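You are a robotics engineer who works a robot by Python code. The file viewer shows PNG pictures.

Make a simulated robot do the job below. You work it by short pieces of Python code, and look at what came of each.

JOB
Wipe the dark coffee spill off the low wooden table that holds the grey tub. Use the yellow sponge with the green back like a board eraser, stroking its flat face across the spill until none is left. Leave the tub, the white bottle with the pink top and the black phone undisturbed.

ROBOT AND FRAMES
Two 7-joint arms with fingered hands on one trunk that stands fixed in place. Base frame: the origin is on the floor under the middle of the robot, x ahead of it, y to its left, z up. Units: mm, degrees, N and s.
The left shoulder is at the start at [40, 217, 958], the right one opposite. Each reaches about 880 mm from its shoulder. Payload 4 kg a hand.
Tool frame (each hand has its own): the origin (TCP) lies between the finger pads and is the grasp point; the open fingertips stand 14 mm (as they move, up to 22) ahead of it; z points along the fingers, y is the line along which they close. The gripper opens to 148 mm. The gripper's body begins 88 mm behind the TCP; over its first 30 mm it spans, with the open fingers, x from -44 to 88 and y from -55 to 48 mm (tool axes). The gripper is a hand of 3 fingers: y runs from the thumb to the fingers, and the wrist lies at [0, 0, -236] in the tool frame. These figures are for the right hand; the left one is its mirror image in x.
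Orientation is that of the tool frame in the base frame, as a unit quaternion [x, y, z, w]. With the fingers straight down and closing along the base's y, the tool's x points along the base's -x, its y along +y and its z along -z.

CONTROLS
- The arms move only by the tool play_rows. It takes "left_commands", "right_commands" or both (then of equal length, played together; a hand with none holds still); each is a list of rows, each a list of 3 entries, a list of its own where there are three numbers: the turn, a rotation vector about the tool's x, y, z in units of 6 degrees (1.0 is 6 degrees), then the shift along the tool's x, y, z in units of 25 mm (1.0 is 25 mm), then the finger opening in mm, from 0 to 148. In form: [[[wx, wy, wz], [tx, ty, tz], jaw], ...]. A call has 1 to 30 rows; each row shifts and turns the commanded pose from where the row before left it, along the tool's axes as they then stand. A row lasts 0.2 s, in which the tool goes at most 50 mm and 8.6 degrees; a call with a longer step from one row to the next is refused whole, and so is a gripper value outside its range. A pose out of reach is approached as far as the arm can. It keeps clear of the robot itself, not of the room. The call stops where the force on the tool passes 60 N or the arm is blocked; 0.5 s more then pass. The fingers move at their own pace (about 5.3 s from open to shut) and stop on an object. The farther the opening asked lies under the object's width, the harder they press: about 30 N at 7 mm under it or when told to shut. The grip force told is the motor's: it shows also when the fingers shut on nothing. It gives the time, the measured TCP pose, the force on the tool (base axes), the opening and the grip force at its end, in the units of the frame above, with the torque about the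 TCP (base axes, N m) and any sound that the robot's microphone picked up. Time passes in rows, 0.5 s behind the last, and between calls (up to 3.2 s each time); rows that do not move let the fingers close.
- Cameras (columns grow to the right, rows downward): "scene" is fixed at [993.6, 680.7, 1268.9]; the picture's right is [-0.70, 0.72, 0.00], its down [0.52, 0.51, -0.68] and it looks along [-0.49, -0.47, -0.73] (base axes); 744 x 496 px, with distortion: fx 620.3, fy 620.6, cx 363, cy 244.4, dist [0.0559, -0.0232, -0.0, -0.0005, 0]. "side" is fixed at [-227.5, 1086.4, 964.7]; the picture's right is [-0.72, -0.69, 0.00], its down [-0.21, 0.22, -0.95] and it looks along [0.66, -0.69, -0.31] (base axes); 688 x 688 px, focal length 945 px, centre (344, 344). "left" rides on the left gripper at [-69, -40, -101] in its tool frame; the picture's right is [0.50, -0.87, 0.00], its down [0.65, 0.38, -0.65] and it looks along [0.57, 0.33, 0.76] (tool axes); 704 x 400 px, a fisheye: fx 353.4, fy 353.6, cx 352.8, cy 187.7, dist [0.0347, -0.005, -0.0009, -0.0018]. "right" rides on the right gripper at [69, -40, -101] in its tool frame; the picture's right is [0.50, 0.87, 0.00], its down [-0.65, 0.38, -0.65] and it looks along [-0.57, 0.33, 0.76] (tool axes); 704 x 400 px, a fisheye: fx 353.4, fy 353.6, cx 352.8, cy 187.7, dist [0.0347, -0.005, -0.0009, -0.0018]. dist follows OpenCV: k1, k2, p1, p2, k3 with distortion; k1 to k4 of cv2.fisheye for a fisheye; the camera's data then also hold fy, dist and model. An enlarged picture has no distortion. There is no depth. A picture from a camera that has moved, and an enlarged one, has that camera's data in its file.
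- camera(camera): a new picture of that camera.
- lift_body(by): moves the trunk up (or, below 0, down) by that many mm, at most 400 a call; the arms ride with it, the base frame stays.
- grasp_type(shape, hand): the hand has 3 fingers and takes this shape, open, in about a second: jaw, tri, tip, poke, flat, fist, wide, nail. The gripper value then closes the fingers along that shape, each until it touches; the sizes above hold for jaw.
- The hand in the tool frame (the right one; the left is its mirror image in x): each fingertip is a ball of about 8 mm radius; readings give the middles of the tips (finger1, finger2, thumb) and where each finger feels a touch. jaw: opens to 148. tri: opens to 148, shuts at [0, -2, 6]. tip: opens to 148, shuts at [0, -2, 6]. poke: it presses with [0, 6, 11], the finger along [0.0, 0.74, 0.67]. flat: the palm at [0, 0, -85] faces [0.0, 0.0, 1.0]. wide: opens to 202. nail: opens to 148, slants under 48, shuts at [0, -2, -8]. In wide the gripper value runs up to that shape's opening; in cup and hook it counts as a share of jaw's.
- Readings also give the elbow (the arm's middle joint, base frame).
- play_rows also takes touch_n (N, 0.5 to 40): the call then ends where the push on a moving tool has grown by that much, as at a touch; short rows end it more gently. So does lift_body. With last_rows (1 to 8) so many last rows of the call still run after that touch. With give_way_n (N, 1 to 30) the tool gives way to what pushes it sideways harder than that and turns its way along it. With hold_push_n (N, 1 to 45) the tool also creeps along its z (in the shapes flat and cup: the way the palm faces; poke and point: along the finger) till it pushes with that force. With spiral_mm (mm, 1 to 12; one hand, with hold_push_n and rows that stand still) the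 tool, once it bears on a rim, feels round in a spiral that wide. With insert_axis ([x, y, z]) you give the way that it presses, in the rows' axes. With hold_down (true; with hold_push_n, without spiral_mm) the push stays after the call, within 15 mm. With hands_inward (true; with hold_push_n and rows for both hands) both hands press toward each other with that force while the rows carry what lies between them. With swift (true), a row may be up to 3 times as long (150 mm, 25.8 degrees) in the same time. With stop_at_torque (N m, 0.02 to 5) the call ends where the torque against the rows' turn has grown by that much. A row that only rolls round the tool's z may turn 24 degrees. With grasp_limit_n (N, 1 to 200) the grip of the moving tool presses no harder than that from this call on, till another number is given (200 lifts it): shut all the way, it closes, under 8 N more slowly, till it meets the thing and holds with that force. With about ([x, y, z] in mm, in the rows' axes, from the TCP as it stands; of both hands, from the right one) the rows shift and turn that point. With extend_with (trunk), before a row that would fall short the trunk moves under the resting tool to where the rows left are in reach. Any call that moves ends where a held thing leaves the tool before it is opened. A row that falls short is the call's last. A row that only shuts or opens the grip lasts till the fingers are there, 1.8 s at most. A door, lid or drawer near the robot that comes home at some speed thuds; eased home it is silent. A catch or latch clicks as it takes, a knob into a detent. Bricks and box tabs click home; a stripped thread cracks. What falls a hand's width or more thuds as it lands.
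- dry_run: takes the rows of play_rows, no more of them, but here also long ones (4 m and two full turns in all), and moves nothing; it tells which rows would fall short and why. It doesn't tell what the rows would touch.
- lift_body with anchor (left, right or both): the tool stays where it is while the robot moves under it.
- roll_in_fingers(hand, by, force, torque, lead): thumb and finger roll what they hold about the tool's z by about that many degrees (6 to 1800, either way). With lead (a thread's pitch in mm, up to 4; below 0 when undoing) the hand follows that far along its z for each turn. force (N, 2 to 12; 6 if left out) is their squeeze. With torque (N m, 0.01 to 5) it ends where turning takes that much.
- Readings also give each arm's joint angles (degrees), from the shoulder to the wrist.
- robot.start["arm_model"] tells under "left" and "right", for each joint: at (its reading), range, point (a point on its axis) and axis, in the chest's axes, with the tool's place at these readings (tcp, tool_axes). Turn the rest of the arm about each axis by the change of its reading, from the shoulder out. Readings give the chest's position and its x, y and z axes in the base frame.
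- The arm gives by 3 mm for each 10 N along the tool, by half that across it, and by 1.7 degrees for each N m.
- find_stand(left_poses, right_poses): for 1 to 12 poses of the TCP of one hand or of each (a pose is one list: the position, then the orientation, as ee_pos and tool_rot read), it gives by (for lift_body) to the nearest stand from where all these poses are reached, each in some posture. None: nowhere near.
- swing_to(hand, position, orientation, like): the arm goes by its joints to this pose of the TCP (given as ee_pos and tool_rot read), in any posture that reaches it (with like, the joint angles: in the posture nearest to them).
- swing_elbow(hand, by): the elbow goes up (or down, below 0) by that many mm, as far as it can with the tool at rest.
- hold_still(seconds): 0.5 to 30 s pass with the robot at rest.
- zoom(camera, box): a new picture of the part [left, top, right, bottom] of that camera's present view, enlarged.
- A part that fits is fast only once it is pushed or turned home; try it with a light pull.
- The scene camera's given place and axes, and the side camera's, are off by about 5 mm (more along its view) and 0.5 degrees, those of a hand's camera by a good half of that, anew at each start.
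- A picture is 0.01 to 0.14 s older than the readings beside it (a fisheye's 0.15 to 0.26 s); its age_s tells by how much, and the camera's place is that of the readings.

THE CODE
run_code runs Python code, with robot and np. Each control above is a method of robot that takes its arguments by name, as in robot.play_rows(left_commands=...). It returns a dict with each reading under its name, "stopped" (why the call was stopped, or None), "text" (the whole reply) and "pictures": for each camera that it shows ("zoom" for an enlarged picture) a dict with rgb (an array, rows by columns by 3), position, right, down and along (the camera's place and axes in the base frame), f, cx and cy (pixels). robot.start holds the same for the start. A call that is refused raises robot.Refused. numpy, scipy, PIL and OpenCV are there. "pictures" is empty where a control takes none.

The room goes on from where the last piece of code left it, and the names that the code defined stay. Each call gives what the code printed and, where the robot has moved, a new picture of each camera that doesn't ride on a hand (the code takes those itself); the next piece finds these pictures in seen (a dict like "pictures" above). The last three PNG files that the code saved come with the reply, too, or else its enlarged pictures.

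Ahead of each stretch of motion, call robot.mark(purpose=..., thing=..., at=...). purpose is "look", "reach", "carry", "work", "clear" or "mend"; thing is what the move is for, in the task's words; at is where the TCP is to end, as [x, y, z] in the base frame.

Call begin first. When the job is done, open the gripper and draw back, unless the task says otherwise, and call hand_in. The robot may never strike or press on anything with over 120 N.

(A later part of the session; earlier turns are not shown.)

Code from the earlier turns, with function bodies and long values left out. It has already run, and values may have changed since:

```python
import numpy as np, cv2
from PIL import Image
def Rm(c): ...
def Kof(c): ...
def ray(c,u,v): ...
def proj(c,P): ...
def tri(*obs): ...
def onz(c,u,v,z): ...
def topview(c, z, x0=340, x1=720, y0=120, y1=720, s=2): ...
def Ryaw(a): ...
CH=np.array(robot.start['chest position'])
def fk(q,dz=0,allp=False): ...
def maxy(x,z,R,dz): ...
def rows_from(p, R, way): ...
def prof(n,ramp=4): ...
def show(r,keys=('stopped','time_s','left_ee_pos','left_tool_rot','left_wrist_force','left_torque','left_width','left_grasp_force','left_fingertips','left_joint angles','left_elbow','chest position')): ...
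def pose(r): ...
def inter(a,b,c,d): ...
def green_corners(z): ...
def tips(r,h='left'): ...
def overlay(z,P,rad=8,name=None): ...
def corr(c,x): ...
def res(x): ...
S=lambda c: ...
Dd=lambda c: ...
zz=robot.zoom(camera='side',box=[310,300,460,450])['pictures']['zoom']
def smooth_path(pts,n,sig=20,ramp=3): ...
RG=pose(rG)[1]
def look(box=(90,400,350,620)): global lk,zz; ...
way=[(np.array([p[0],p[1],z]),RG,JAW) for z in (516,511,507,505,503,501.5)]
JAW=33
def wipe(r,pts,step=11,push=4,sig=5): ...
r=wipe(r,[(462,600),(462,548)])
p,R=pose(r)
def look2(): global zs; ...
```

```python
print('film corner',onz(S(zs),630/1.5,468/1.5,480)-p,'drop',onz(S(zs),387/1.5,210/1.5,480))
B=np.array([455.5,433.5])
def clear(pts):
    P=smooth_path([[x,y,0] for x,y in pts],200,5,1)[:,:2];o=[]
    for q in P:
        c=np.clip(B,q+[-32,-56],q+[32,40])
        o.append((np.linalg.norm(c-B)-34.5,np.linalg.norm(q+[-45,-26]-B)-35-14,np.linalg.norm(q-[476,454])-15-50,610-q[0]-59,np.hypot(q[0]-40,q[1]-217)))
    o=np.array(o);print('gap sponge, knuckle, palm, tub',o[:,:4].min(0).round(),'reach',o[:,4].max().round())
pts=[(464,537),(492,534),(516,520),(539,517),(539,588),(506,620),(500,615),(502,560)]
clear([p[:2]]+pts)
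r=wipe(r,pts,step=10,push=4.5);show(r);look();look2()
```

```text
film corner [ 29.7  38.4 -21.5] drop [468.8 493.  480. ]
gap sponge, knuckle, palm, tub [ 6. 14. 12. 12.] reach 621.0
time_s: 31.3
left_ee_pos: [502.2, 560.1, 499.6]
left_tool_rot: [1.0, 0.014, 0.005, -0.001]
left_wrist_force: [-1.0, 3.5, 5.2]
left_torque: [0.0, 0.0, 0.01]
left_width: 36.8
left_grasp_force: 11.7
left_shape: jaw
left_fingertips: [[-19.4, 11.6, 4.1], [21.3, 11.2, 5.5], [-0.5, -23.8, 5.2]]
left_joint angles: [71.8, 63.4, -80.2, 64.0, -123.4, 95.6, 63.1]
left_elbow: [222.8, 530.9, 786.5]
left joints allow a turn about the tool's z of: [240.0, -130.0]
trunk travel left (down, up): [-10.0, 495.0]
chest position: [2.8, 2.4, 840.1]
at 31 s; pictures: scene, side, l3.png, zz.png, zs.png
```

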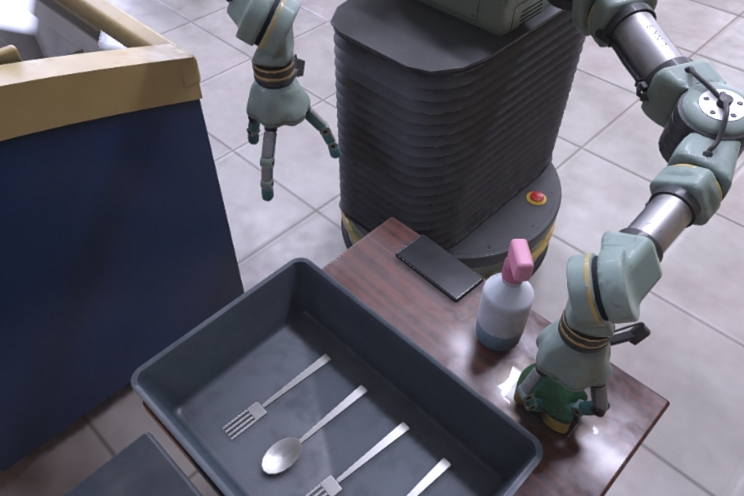

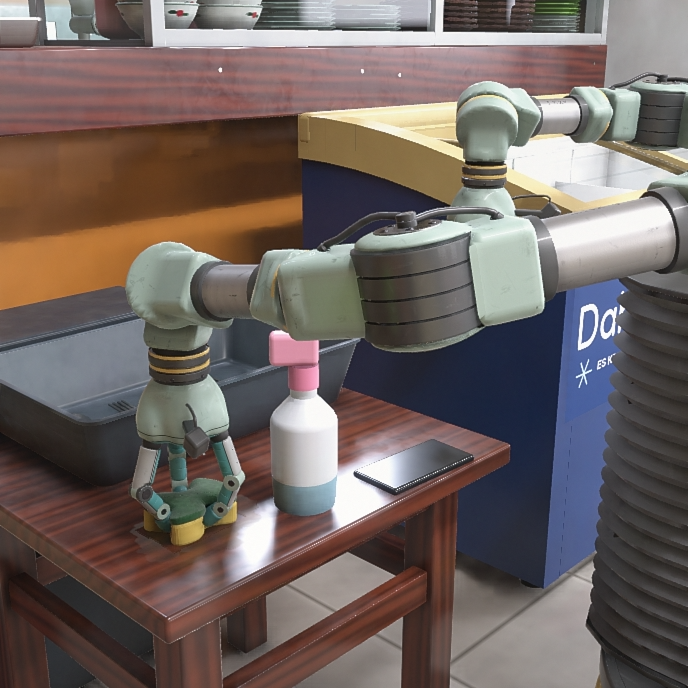

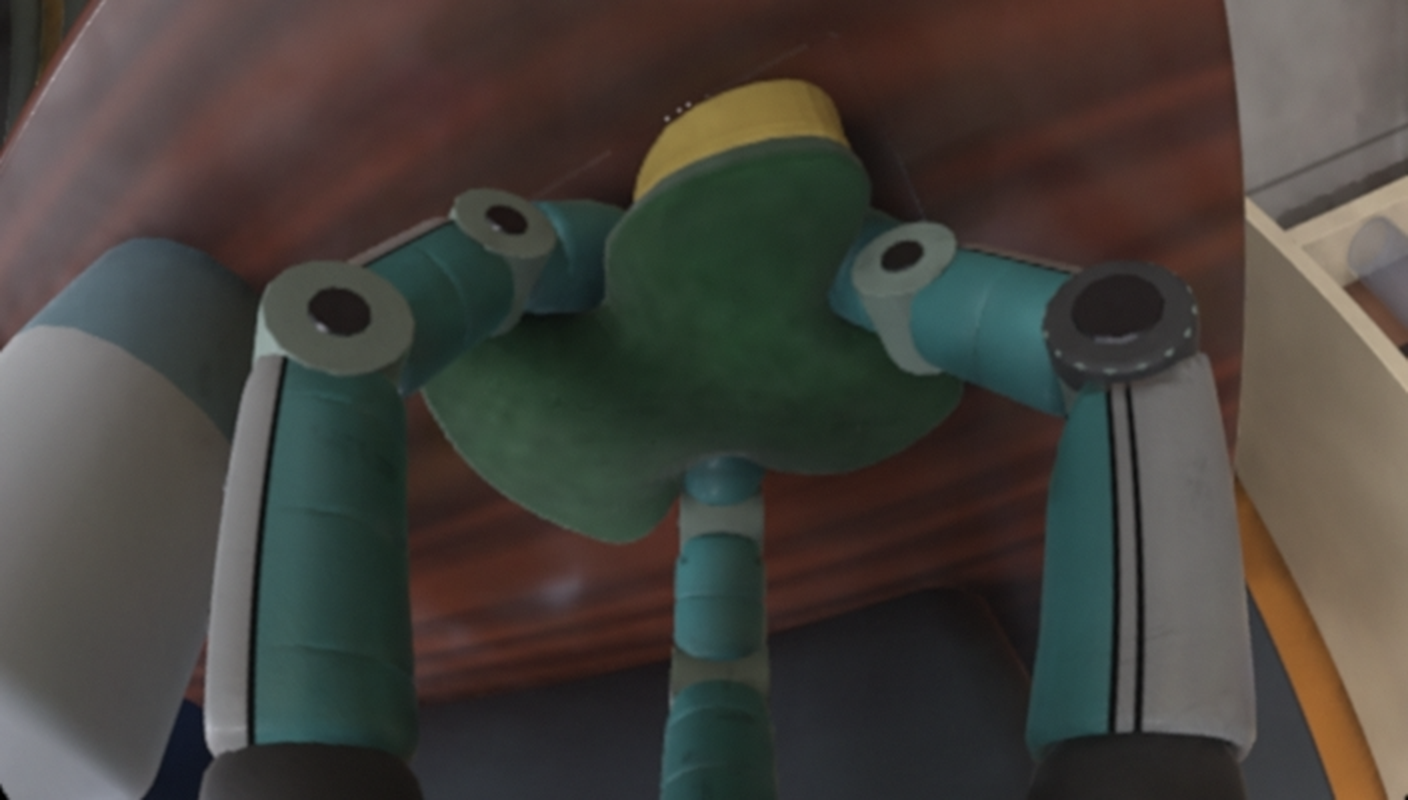

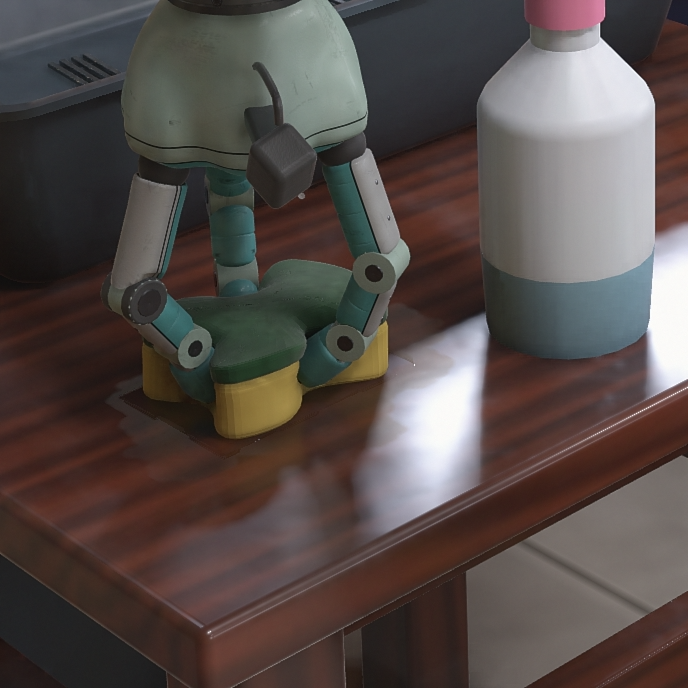

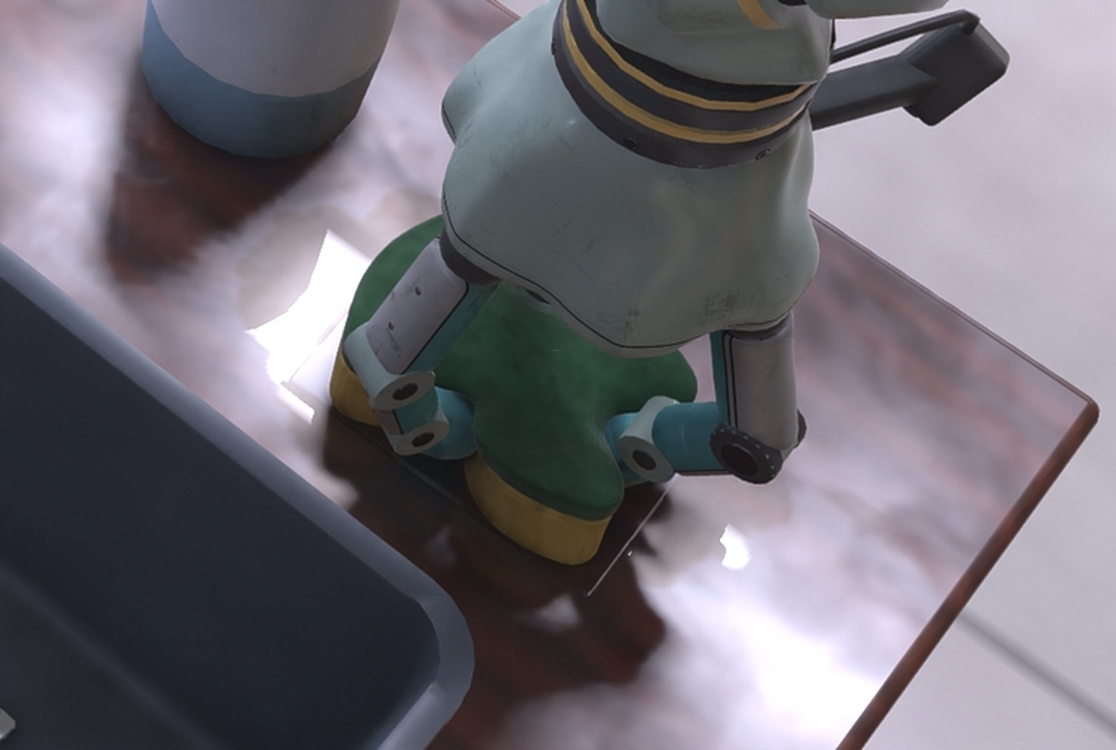

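```python
zs_a,zz_a=zs,zz
pts=[(503,531),(518,521),(539,519),(539,586),(500,622),(460,624)]
clear([pose(r)[0][:2]]+pts)
r=wipe(r,pts,step=10,push=5);show(r);look();look2()
```

```text
gap sponge, knuckle, palm, tub [ 9. 16. 15. 12.] reach 619.0
time_s: 36.7
left_ee_pos: [462.1, 620.3, 498.3]
left_tool_rot: [1.0, 0.013, 0.009, 0.003]
left_wrist_force: [4.9, 0.3, 6.0]
left_torque: [0.01, -0.03, 0.01]
left_width: 34.8
left_grasp_force: 9.6
left_shape: jaw
left_fingertips: [[-19.4, 11.7, 5.0], [23.5, 12.1, 4.6], [1.1, -23.5, 4.3]]
left_joint angles: [69.6, 69.0, -79.1, 60.1, -119.7, 93.4, 54.1]
left_elbow: [191.0, 547.6, 789.6]
left joints allow a turn about the tool's z of: [220.0, -120.0]
trunk travel left (down, up): [-10.0, 495.0]
chest position: [4.0, 2.1, 839.1]
at 37 s; pictures: scene, side, l3.png, zz.png, zs.png
```

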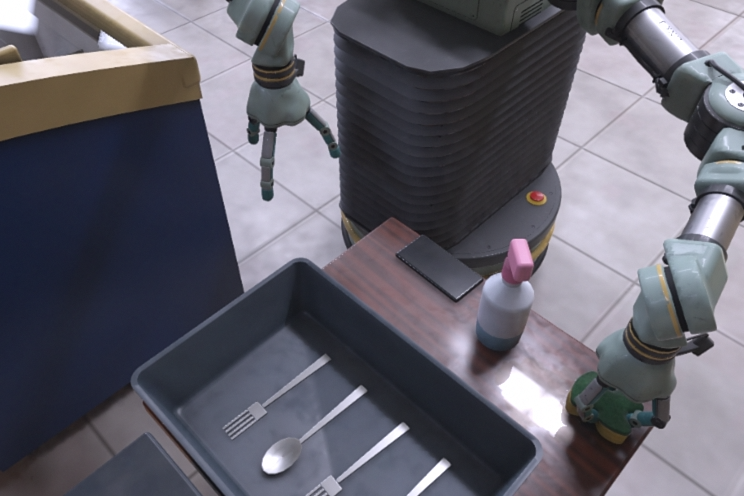

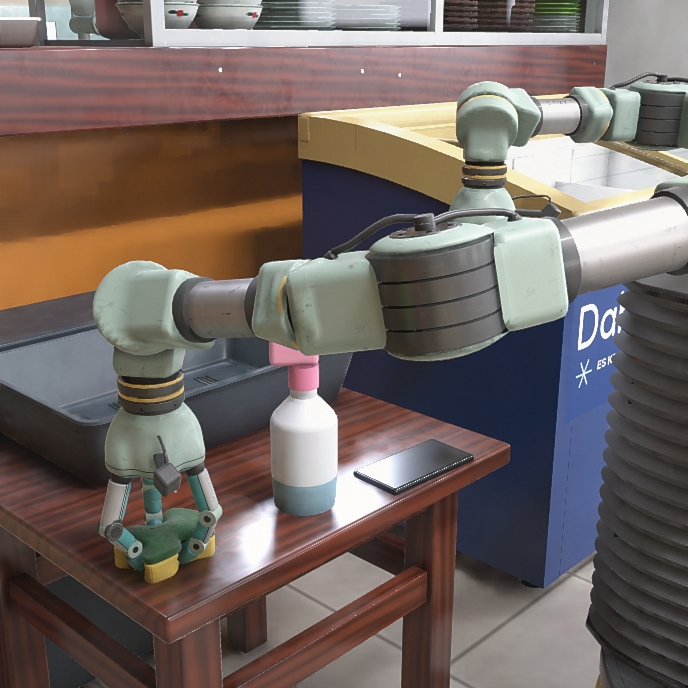

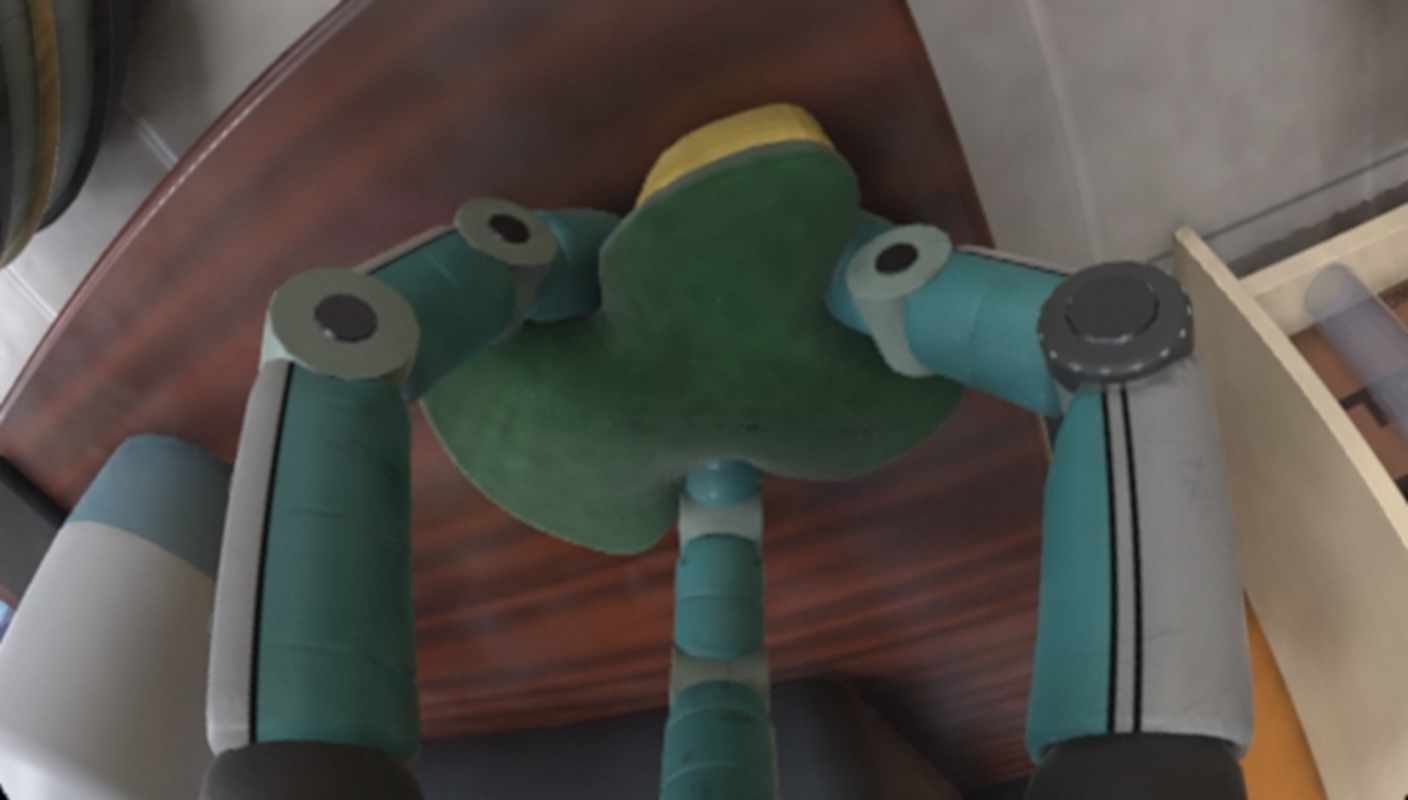

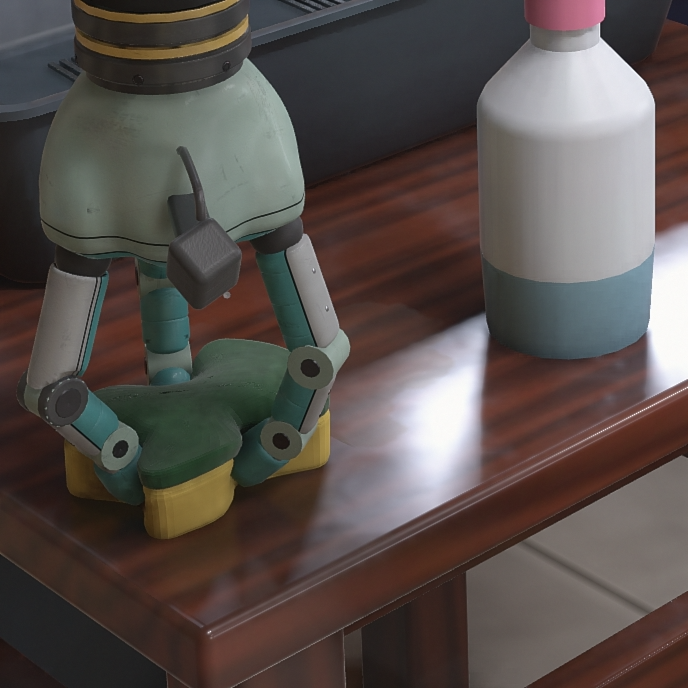

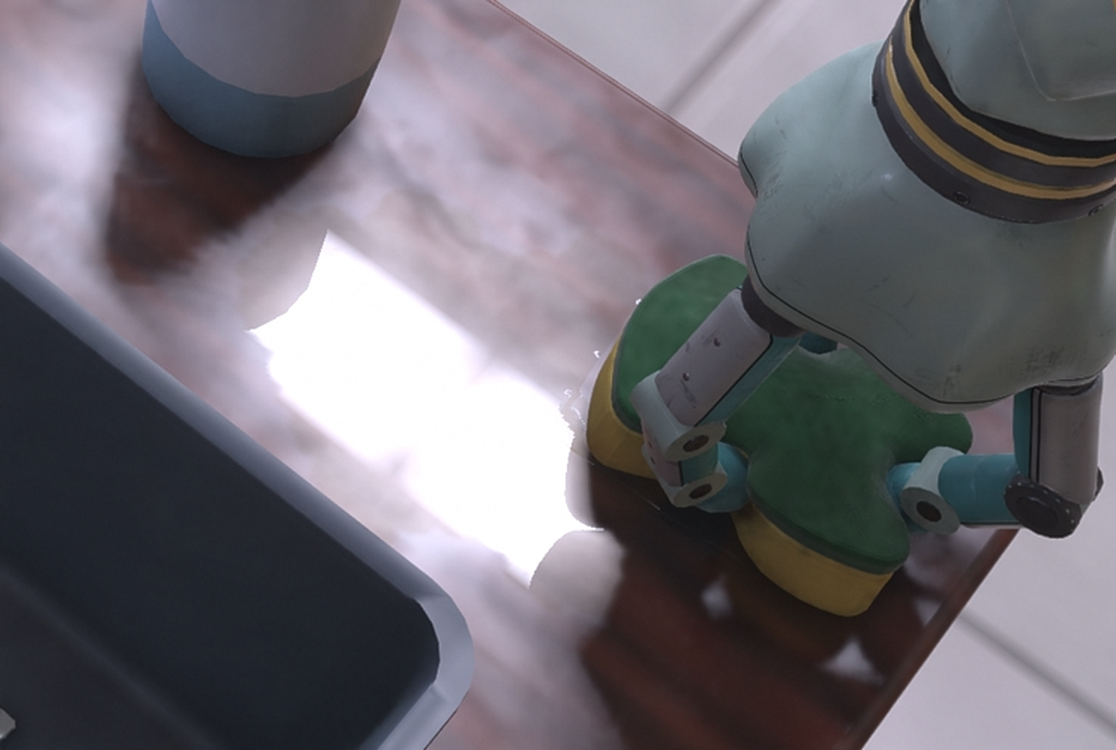

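```python
zs_b,zz_b=zs,zz
a=zs_a['rgb'][90:330,130:400];b=zs_b['rgb'][90:330,130:400]
im=np.hstack([a,b]).astype(float);im=np.clip((im-110)*2.2,0,255).astype(np.uint8)
Image.fromarray(im).resize((1620,720),Image.LANCZOS).save('cmp.png')
a=zz_a['rgb'][270:480,290:500];b=zz_b['rgb'][270:480,290:500]
im=np.hstack([a,b]).astype(float);im=np.clip((im-30)*1.6,0,255).astype(np.uint8)
Image.fromarray(im).resize((1470,735),Image.LANCZOS).save('cmp2.png')
```

```text
at 37 s; pictures: cmp.png, cmp2.png
```

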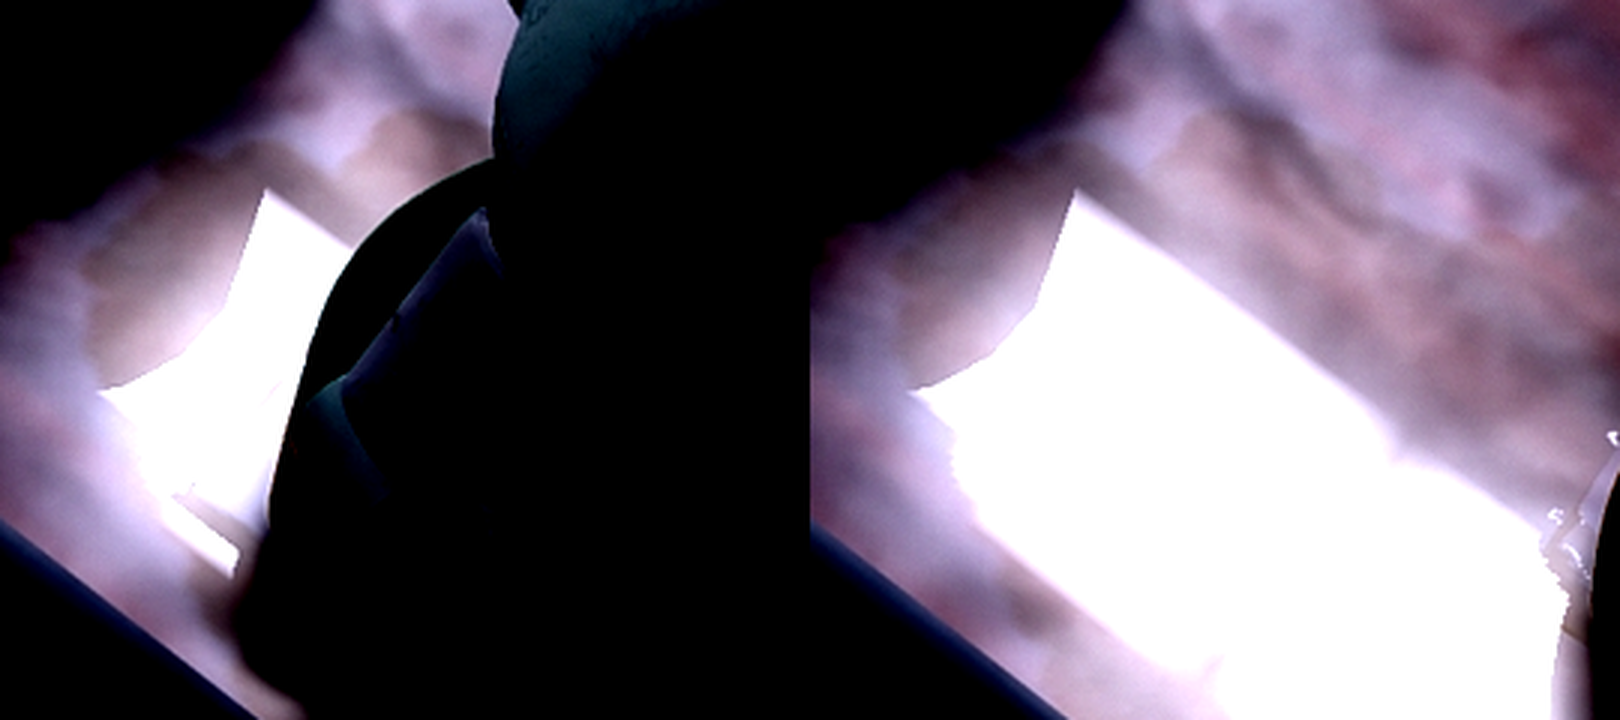

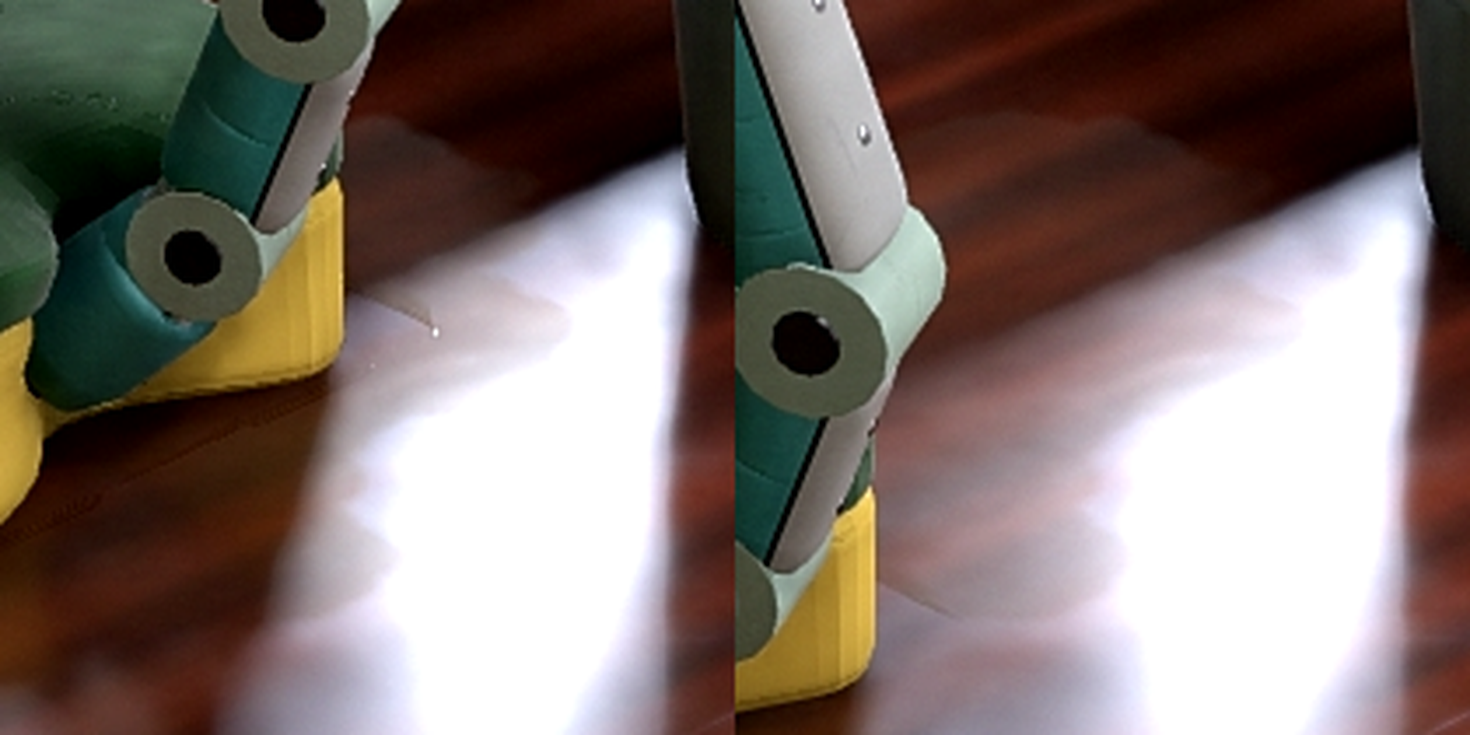

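```python
pts=[(454,600),(454,539),(490,538),(490,630)]
clear([pose(r)[0][:2]]+pts)
r=wipe(r,pts,step=10,push=4);show(r);look();look2()
```

```text
gap sponge, knuckle, palm, tub [14. 32. 19. 61.] reach 611.0
time_s: 41.8
left_ee_pos: [489.2, 630.3, 500.3]
left_tool_rot: [1.0, 0.012, 0.006, 0.004]
left_wrist_force: [-0.7, -2.5, 3.8]
left_torque: [-0.07, 0.0, 0.01]
left_width: 34.6
left_grasp_force: 5.8
left_shape: jaw
left_fingertips: [[-21.7, 13.7, 5.6], [23.2, 14.2, 5.7], [-0.1, -24.6, 6.4]]
left_joint angles: [72.1, 62.4, -79.2, 47.1, -120.8, 95.8, 46.5]
left_elbow: [228.8, 528.2, 784.5]
left joints allow a turn about the tool's z of: [220.0, -130.0]
trunk travel left (down, up): [-10.0, 495.0]
chest position: [4.0, 2.1, 839.0]
at 42 s; pictures: scene, side, l3.png, zz.png, zs.png
```

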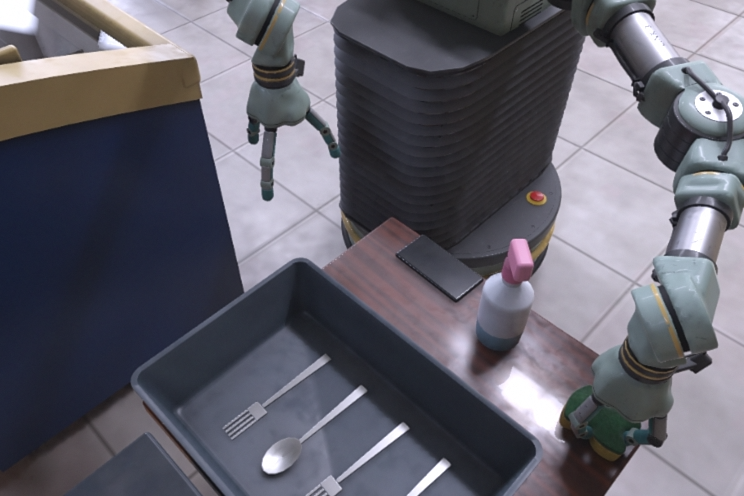

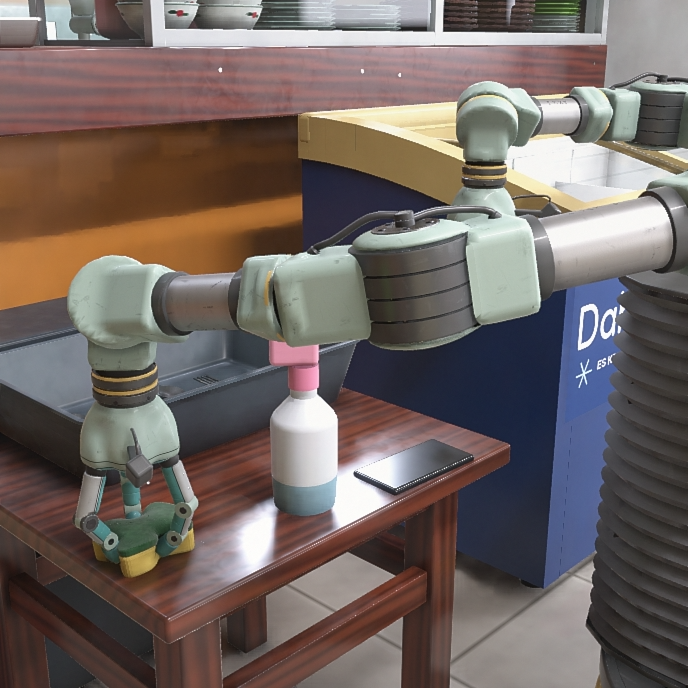

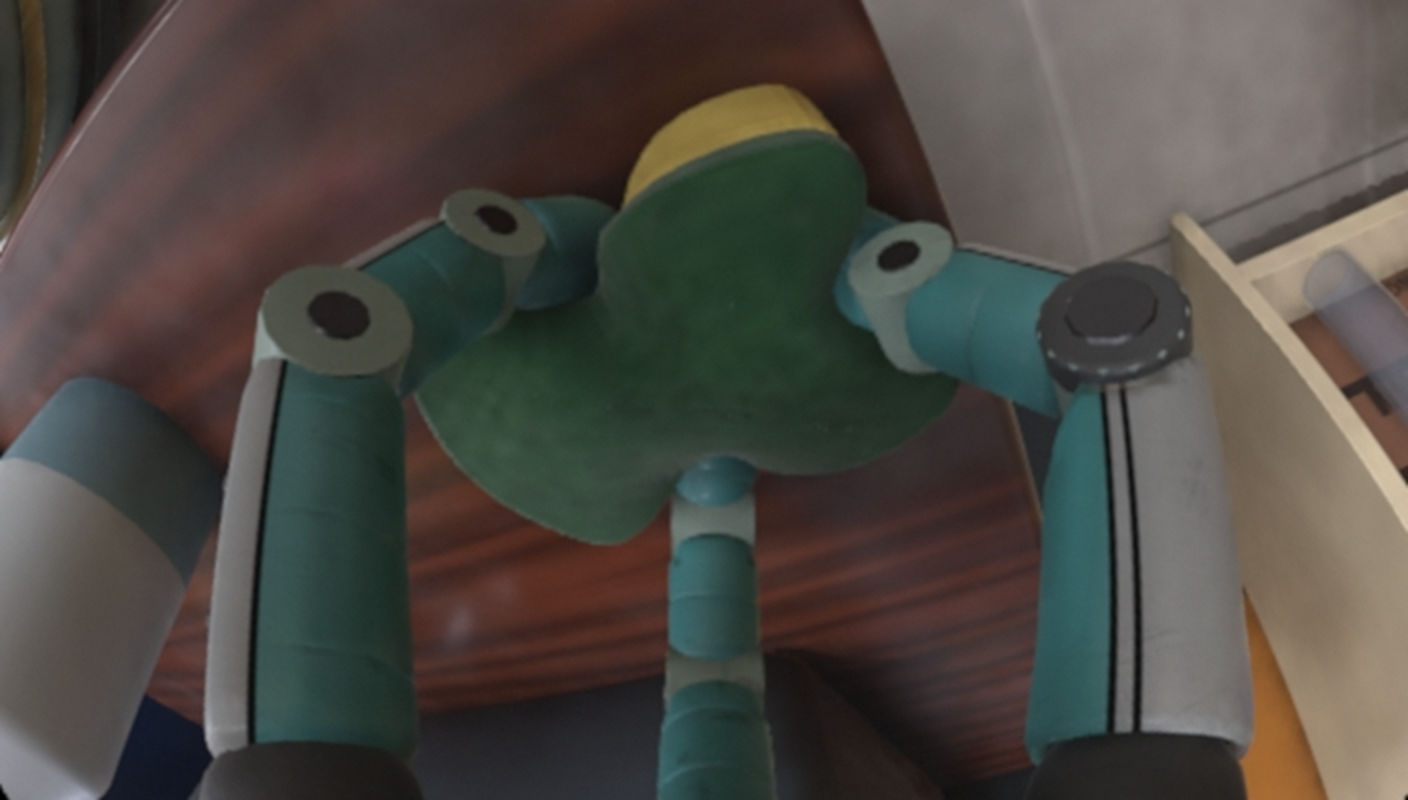

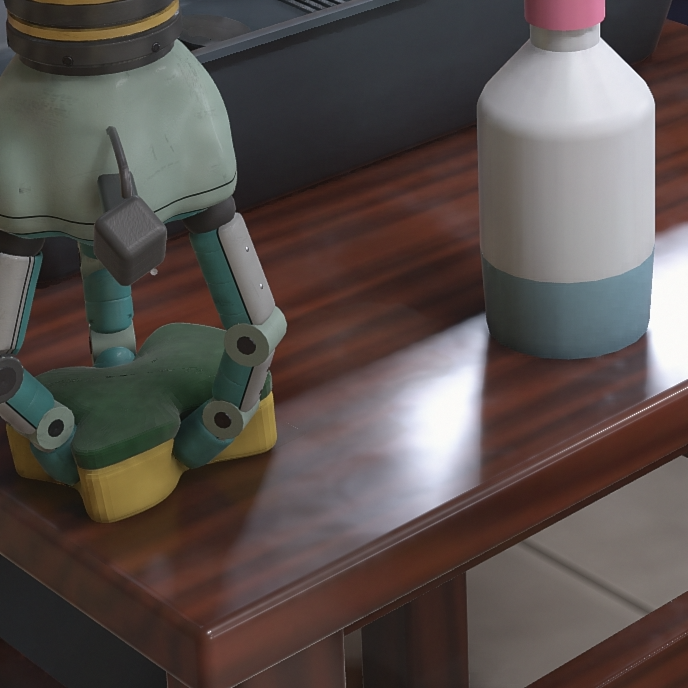

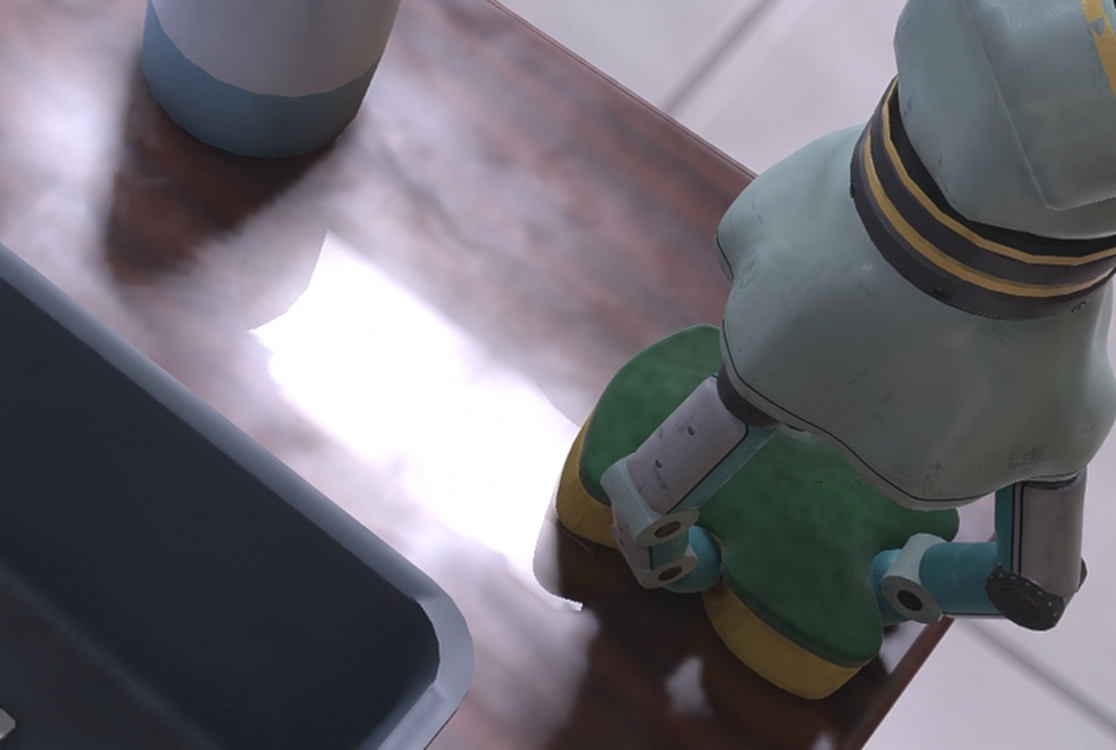

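```python
p,R=pose(r)
robot.mark(purpose='carry',thing='yellow sponge with the green back',at=[492,610,715])
P=smooth_path([p,[489,630,670],[492,610,715]],9,12)
r=robot.play_rows(left_commands=rows_from(p,R,[(q,RG,JAW) for q in P]));show(r);look((70,400,350,660));look2()
```

```text
time_s: 44.1
left_ee_pos: [490.8, 612.4, 714.4]
left_tool_rot: [1.0, 0.008, 0.002, 0.002]
left_wrist_force: [0.3, -0.3, 0.1]
left_torque: [-0.01, 0.01, -0.01]
left_width: 34.7
left_grasp_force: 7.4
left_shape: jaw
left_fingertips: [[-22.6, 12.9, 5.5], [23.2, 14.2, 5.7], [-0.3, -24.8, 6.4]]
left_joint angles: [105.3, 63.1, -92.1, 52.4, -137.9, 129.1, 33.6]
left_elbow: [225.4, 529.8, 888.7]
left joints allow a turn about the tool's z of: [210.0, -150.0]
trunk travel left (down, up): [-10.0, 495.0]
chest position: [4.3, 2.6, 839.0]
at 44 s; pictures: scene, side, l3.png, zz.png, zs.png
```

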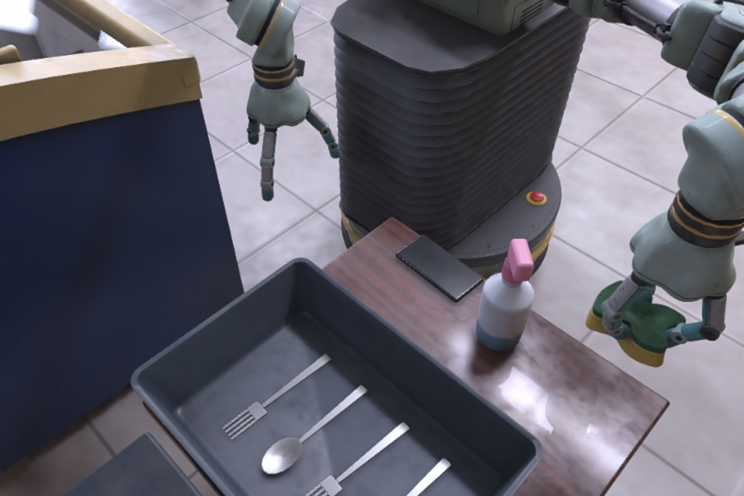

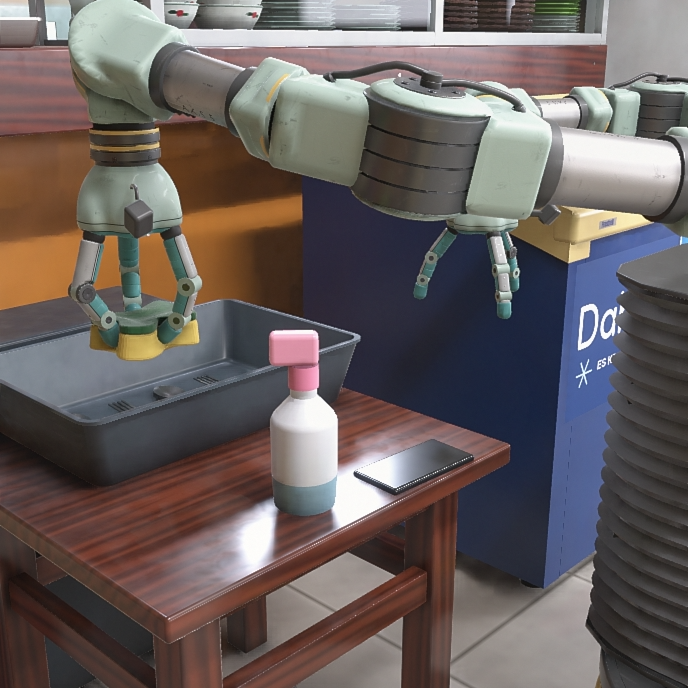

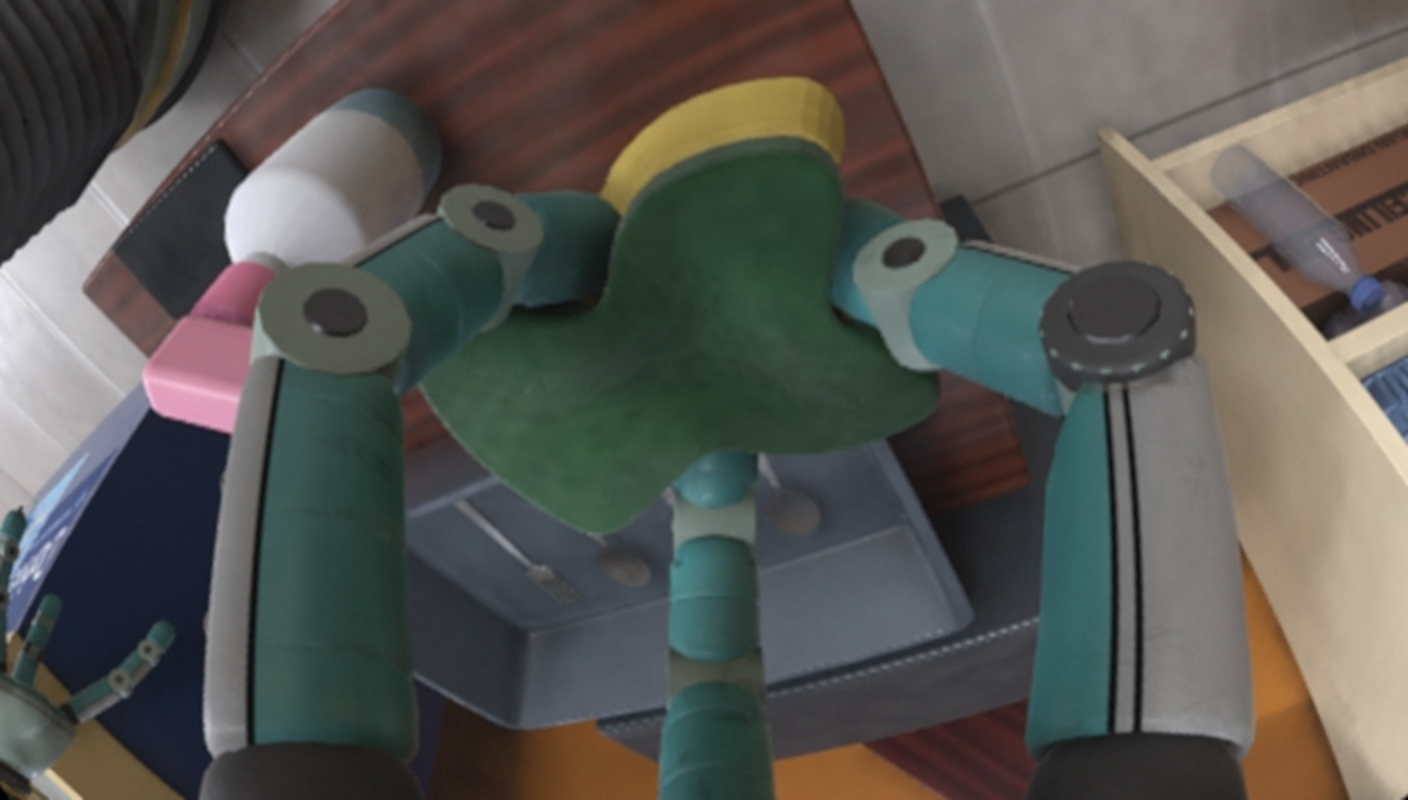

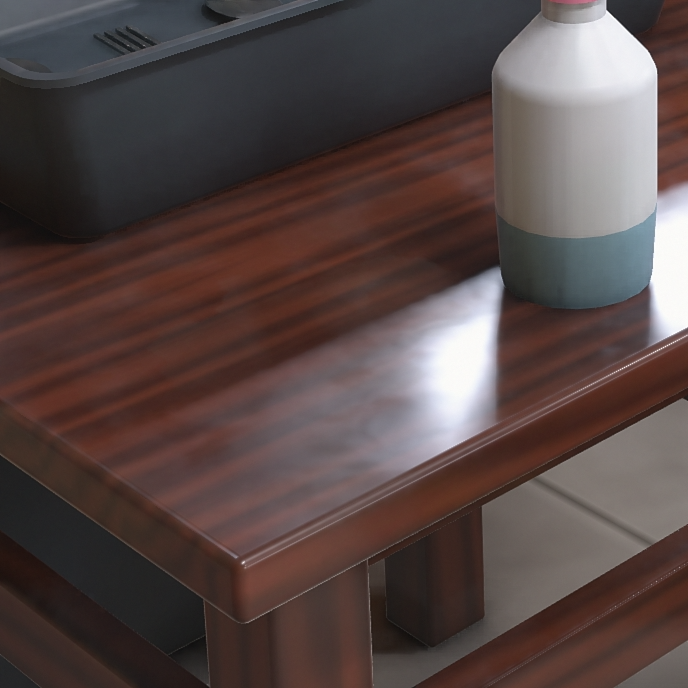

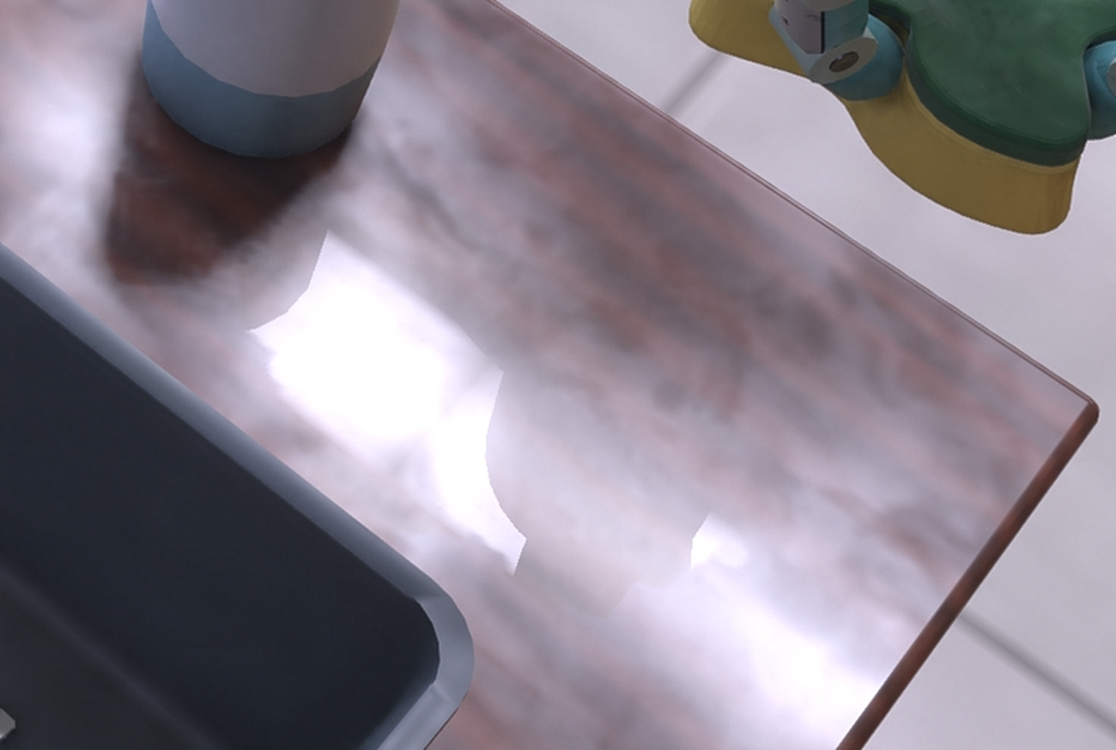

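```python
p,R=pose(r)
H=np.array([526,239.5,504.5])
robot.mark(purpose='carry',thing='yellow sponge with the green back',at=H.tolist())
P=smooth_path([p,[496,565,736],[518,330,736],[526,245,685],[526,239.5,511]],15,22)
P=np.vstack([P,[526,239.5,507],H])
print(np.linalg.norm(np.diff(P,axis=0),axis=1).max())
r=robot.play_rows(left_commands=rows_from(p,R,[(q,RG,JAW) for q in P]));show(r);look((300,340,480,500));look2()
```

```text
42.54161587165996
time_s: 48.0
left_ee_pos: [528.0, 239.7, 502.7]
left_tool_rot: [1.0, 0.014, 0.006, -0.001]
left_wrist_force: [-1.1, -0.1, 3.7]
left_torque: [-0.05, 0.0, -0.04]
left_width: 34.7
left_grasp_force: 7.9
left_shape: jaw
left_fingertips: [[-22.6, 12.9, 5.5], [22.9, 13.3, 6.9], [-0.3, -24.8, 6.4]]
left_joint angles: [67.2, 40.0, -71.8, 92.2, -145.5, 113.9, 102.9]
left_elbow: [320.4, 430.7, 734.4]
left joints allow a turn about the tool's z of: [290.0, -80.0]
trunk travel left (down, up): [-10.0, 495.0]
chest position: [3.1, 1.0, 839.6]
at 48 s; pictures: scene, side, l3.png, zz.png, zs.png
```

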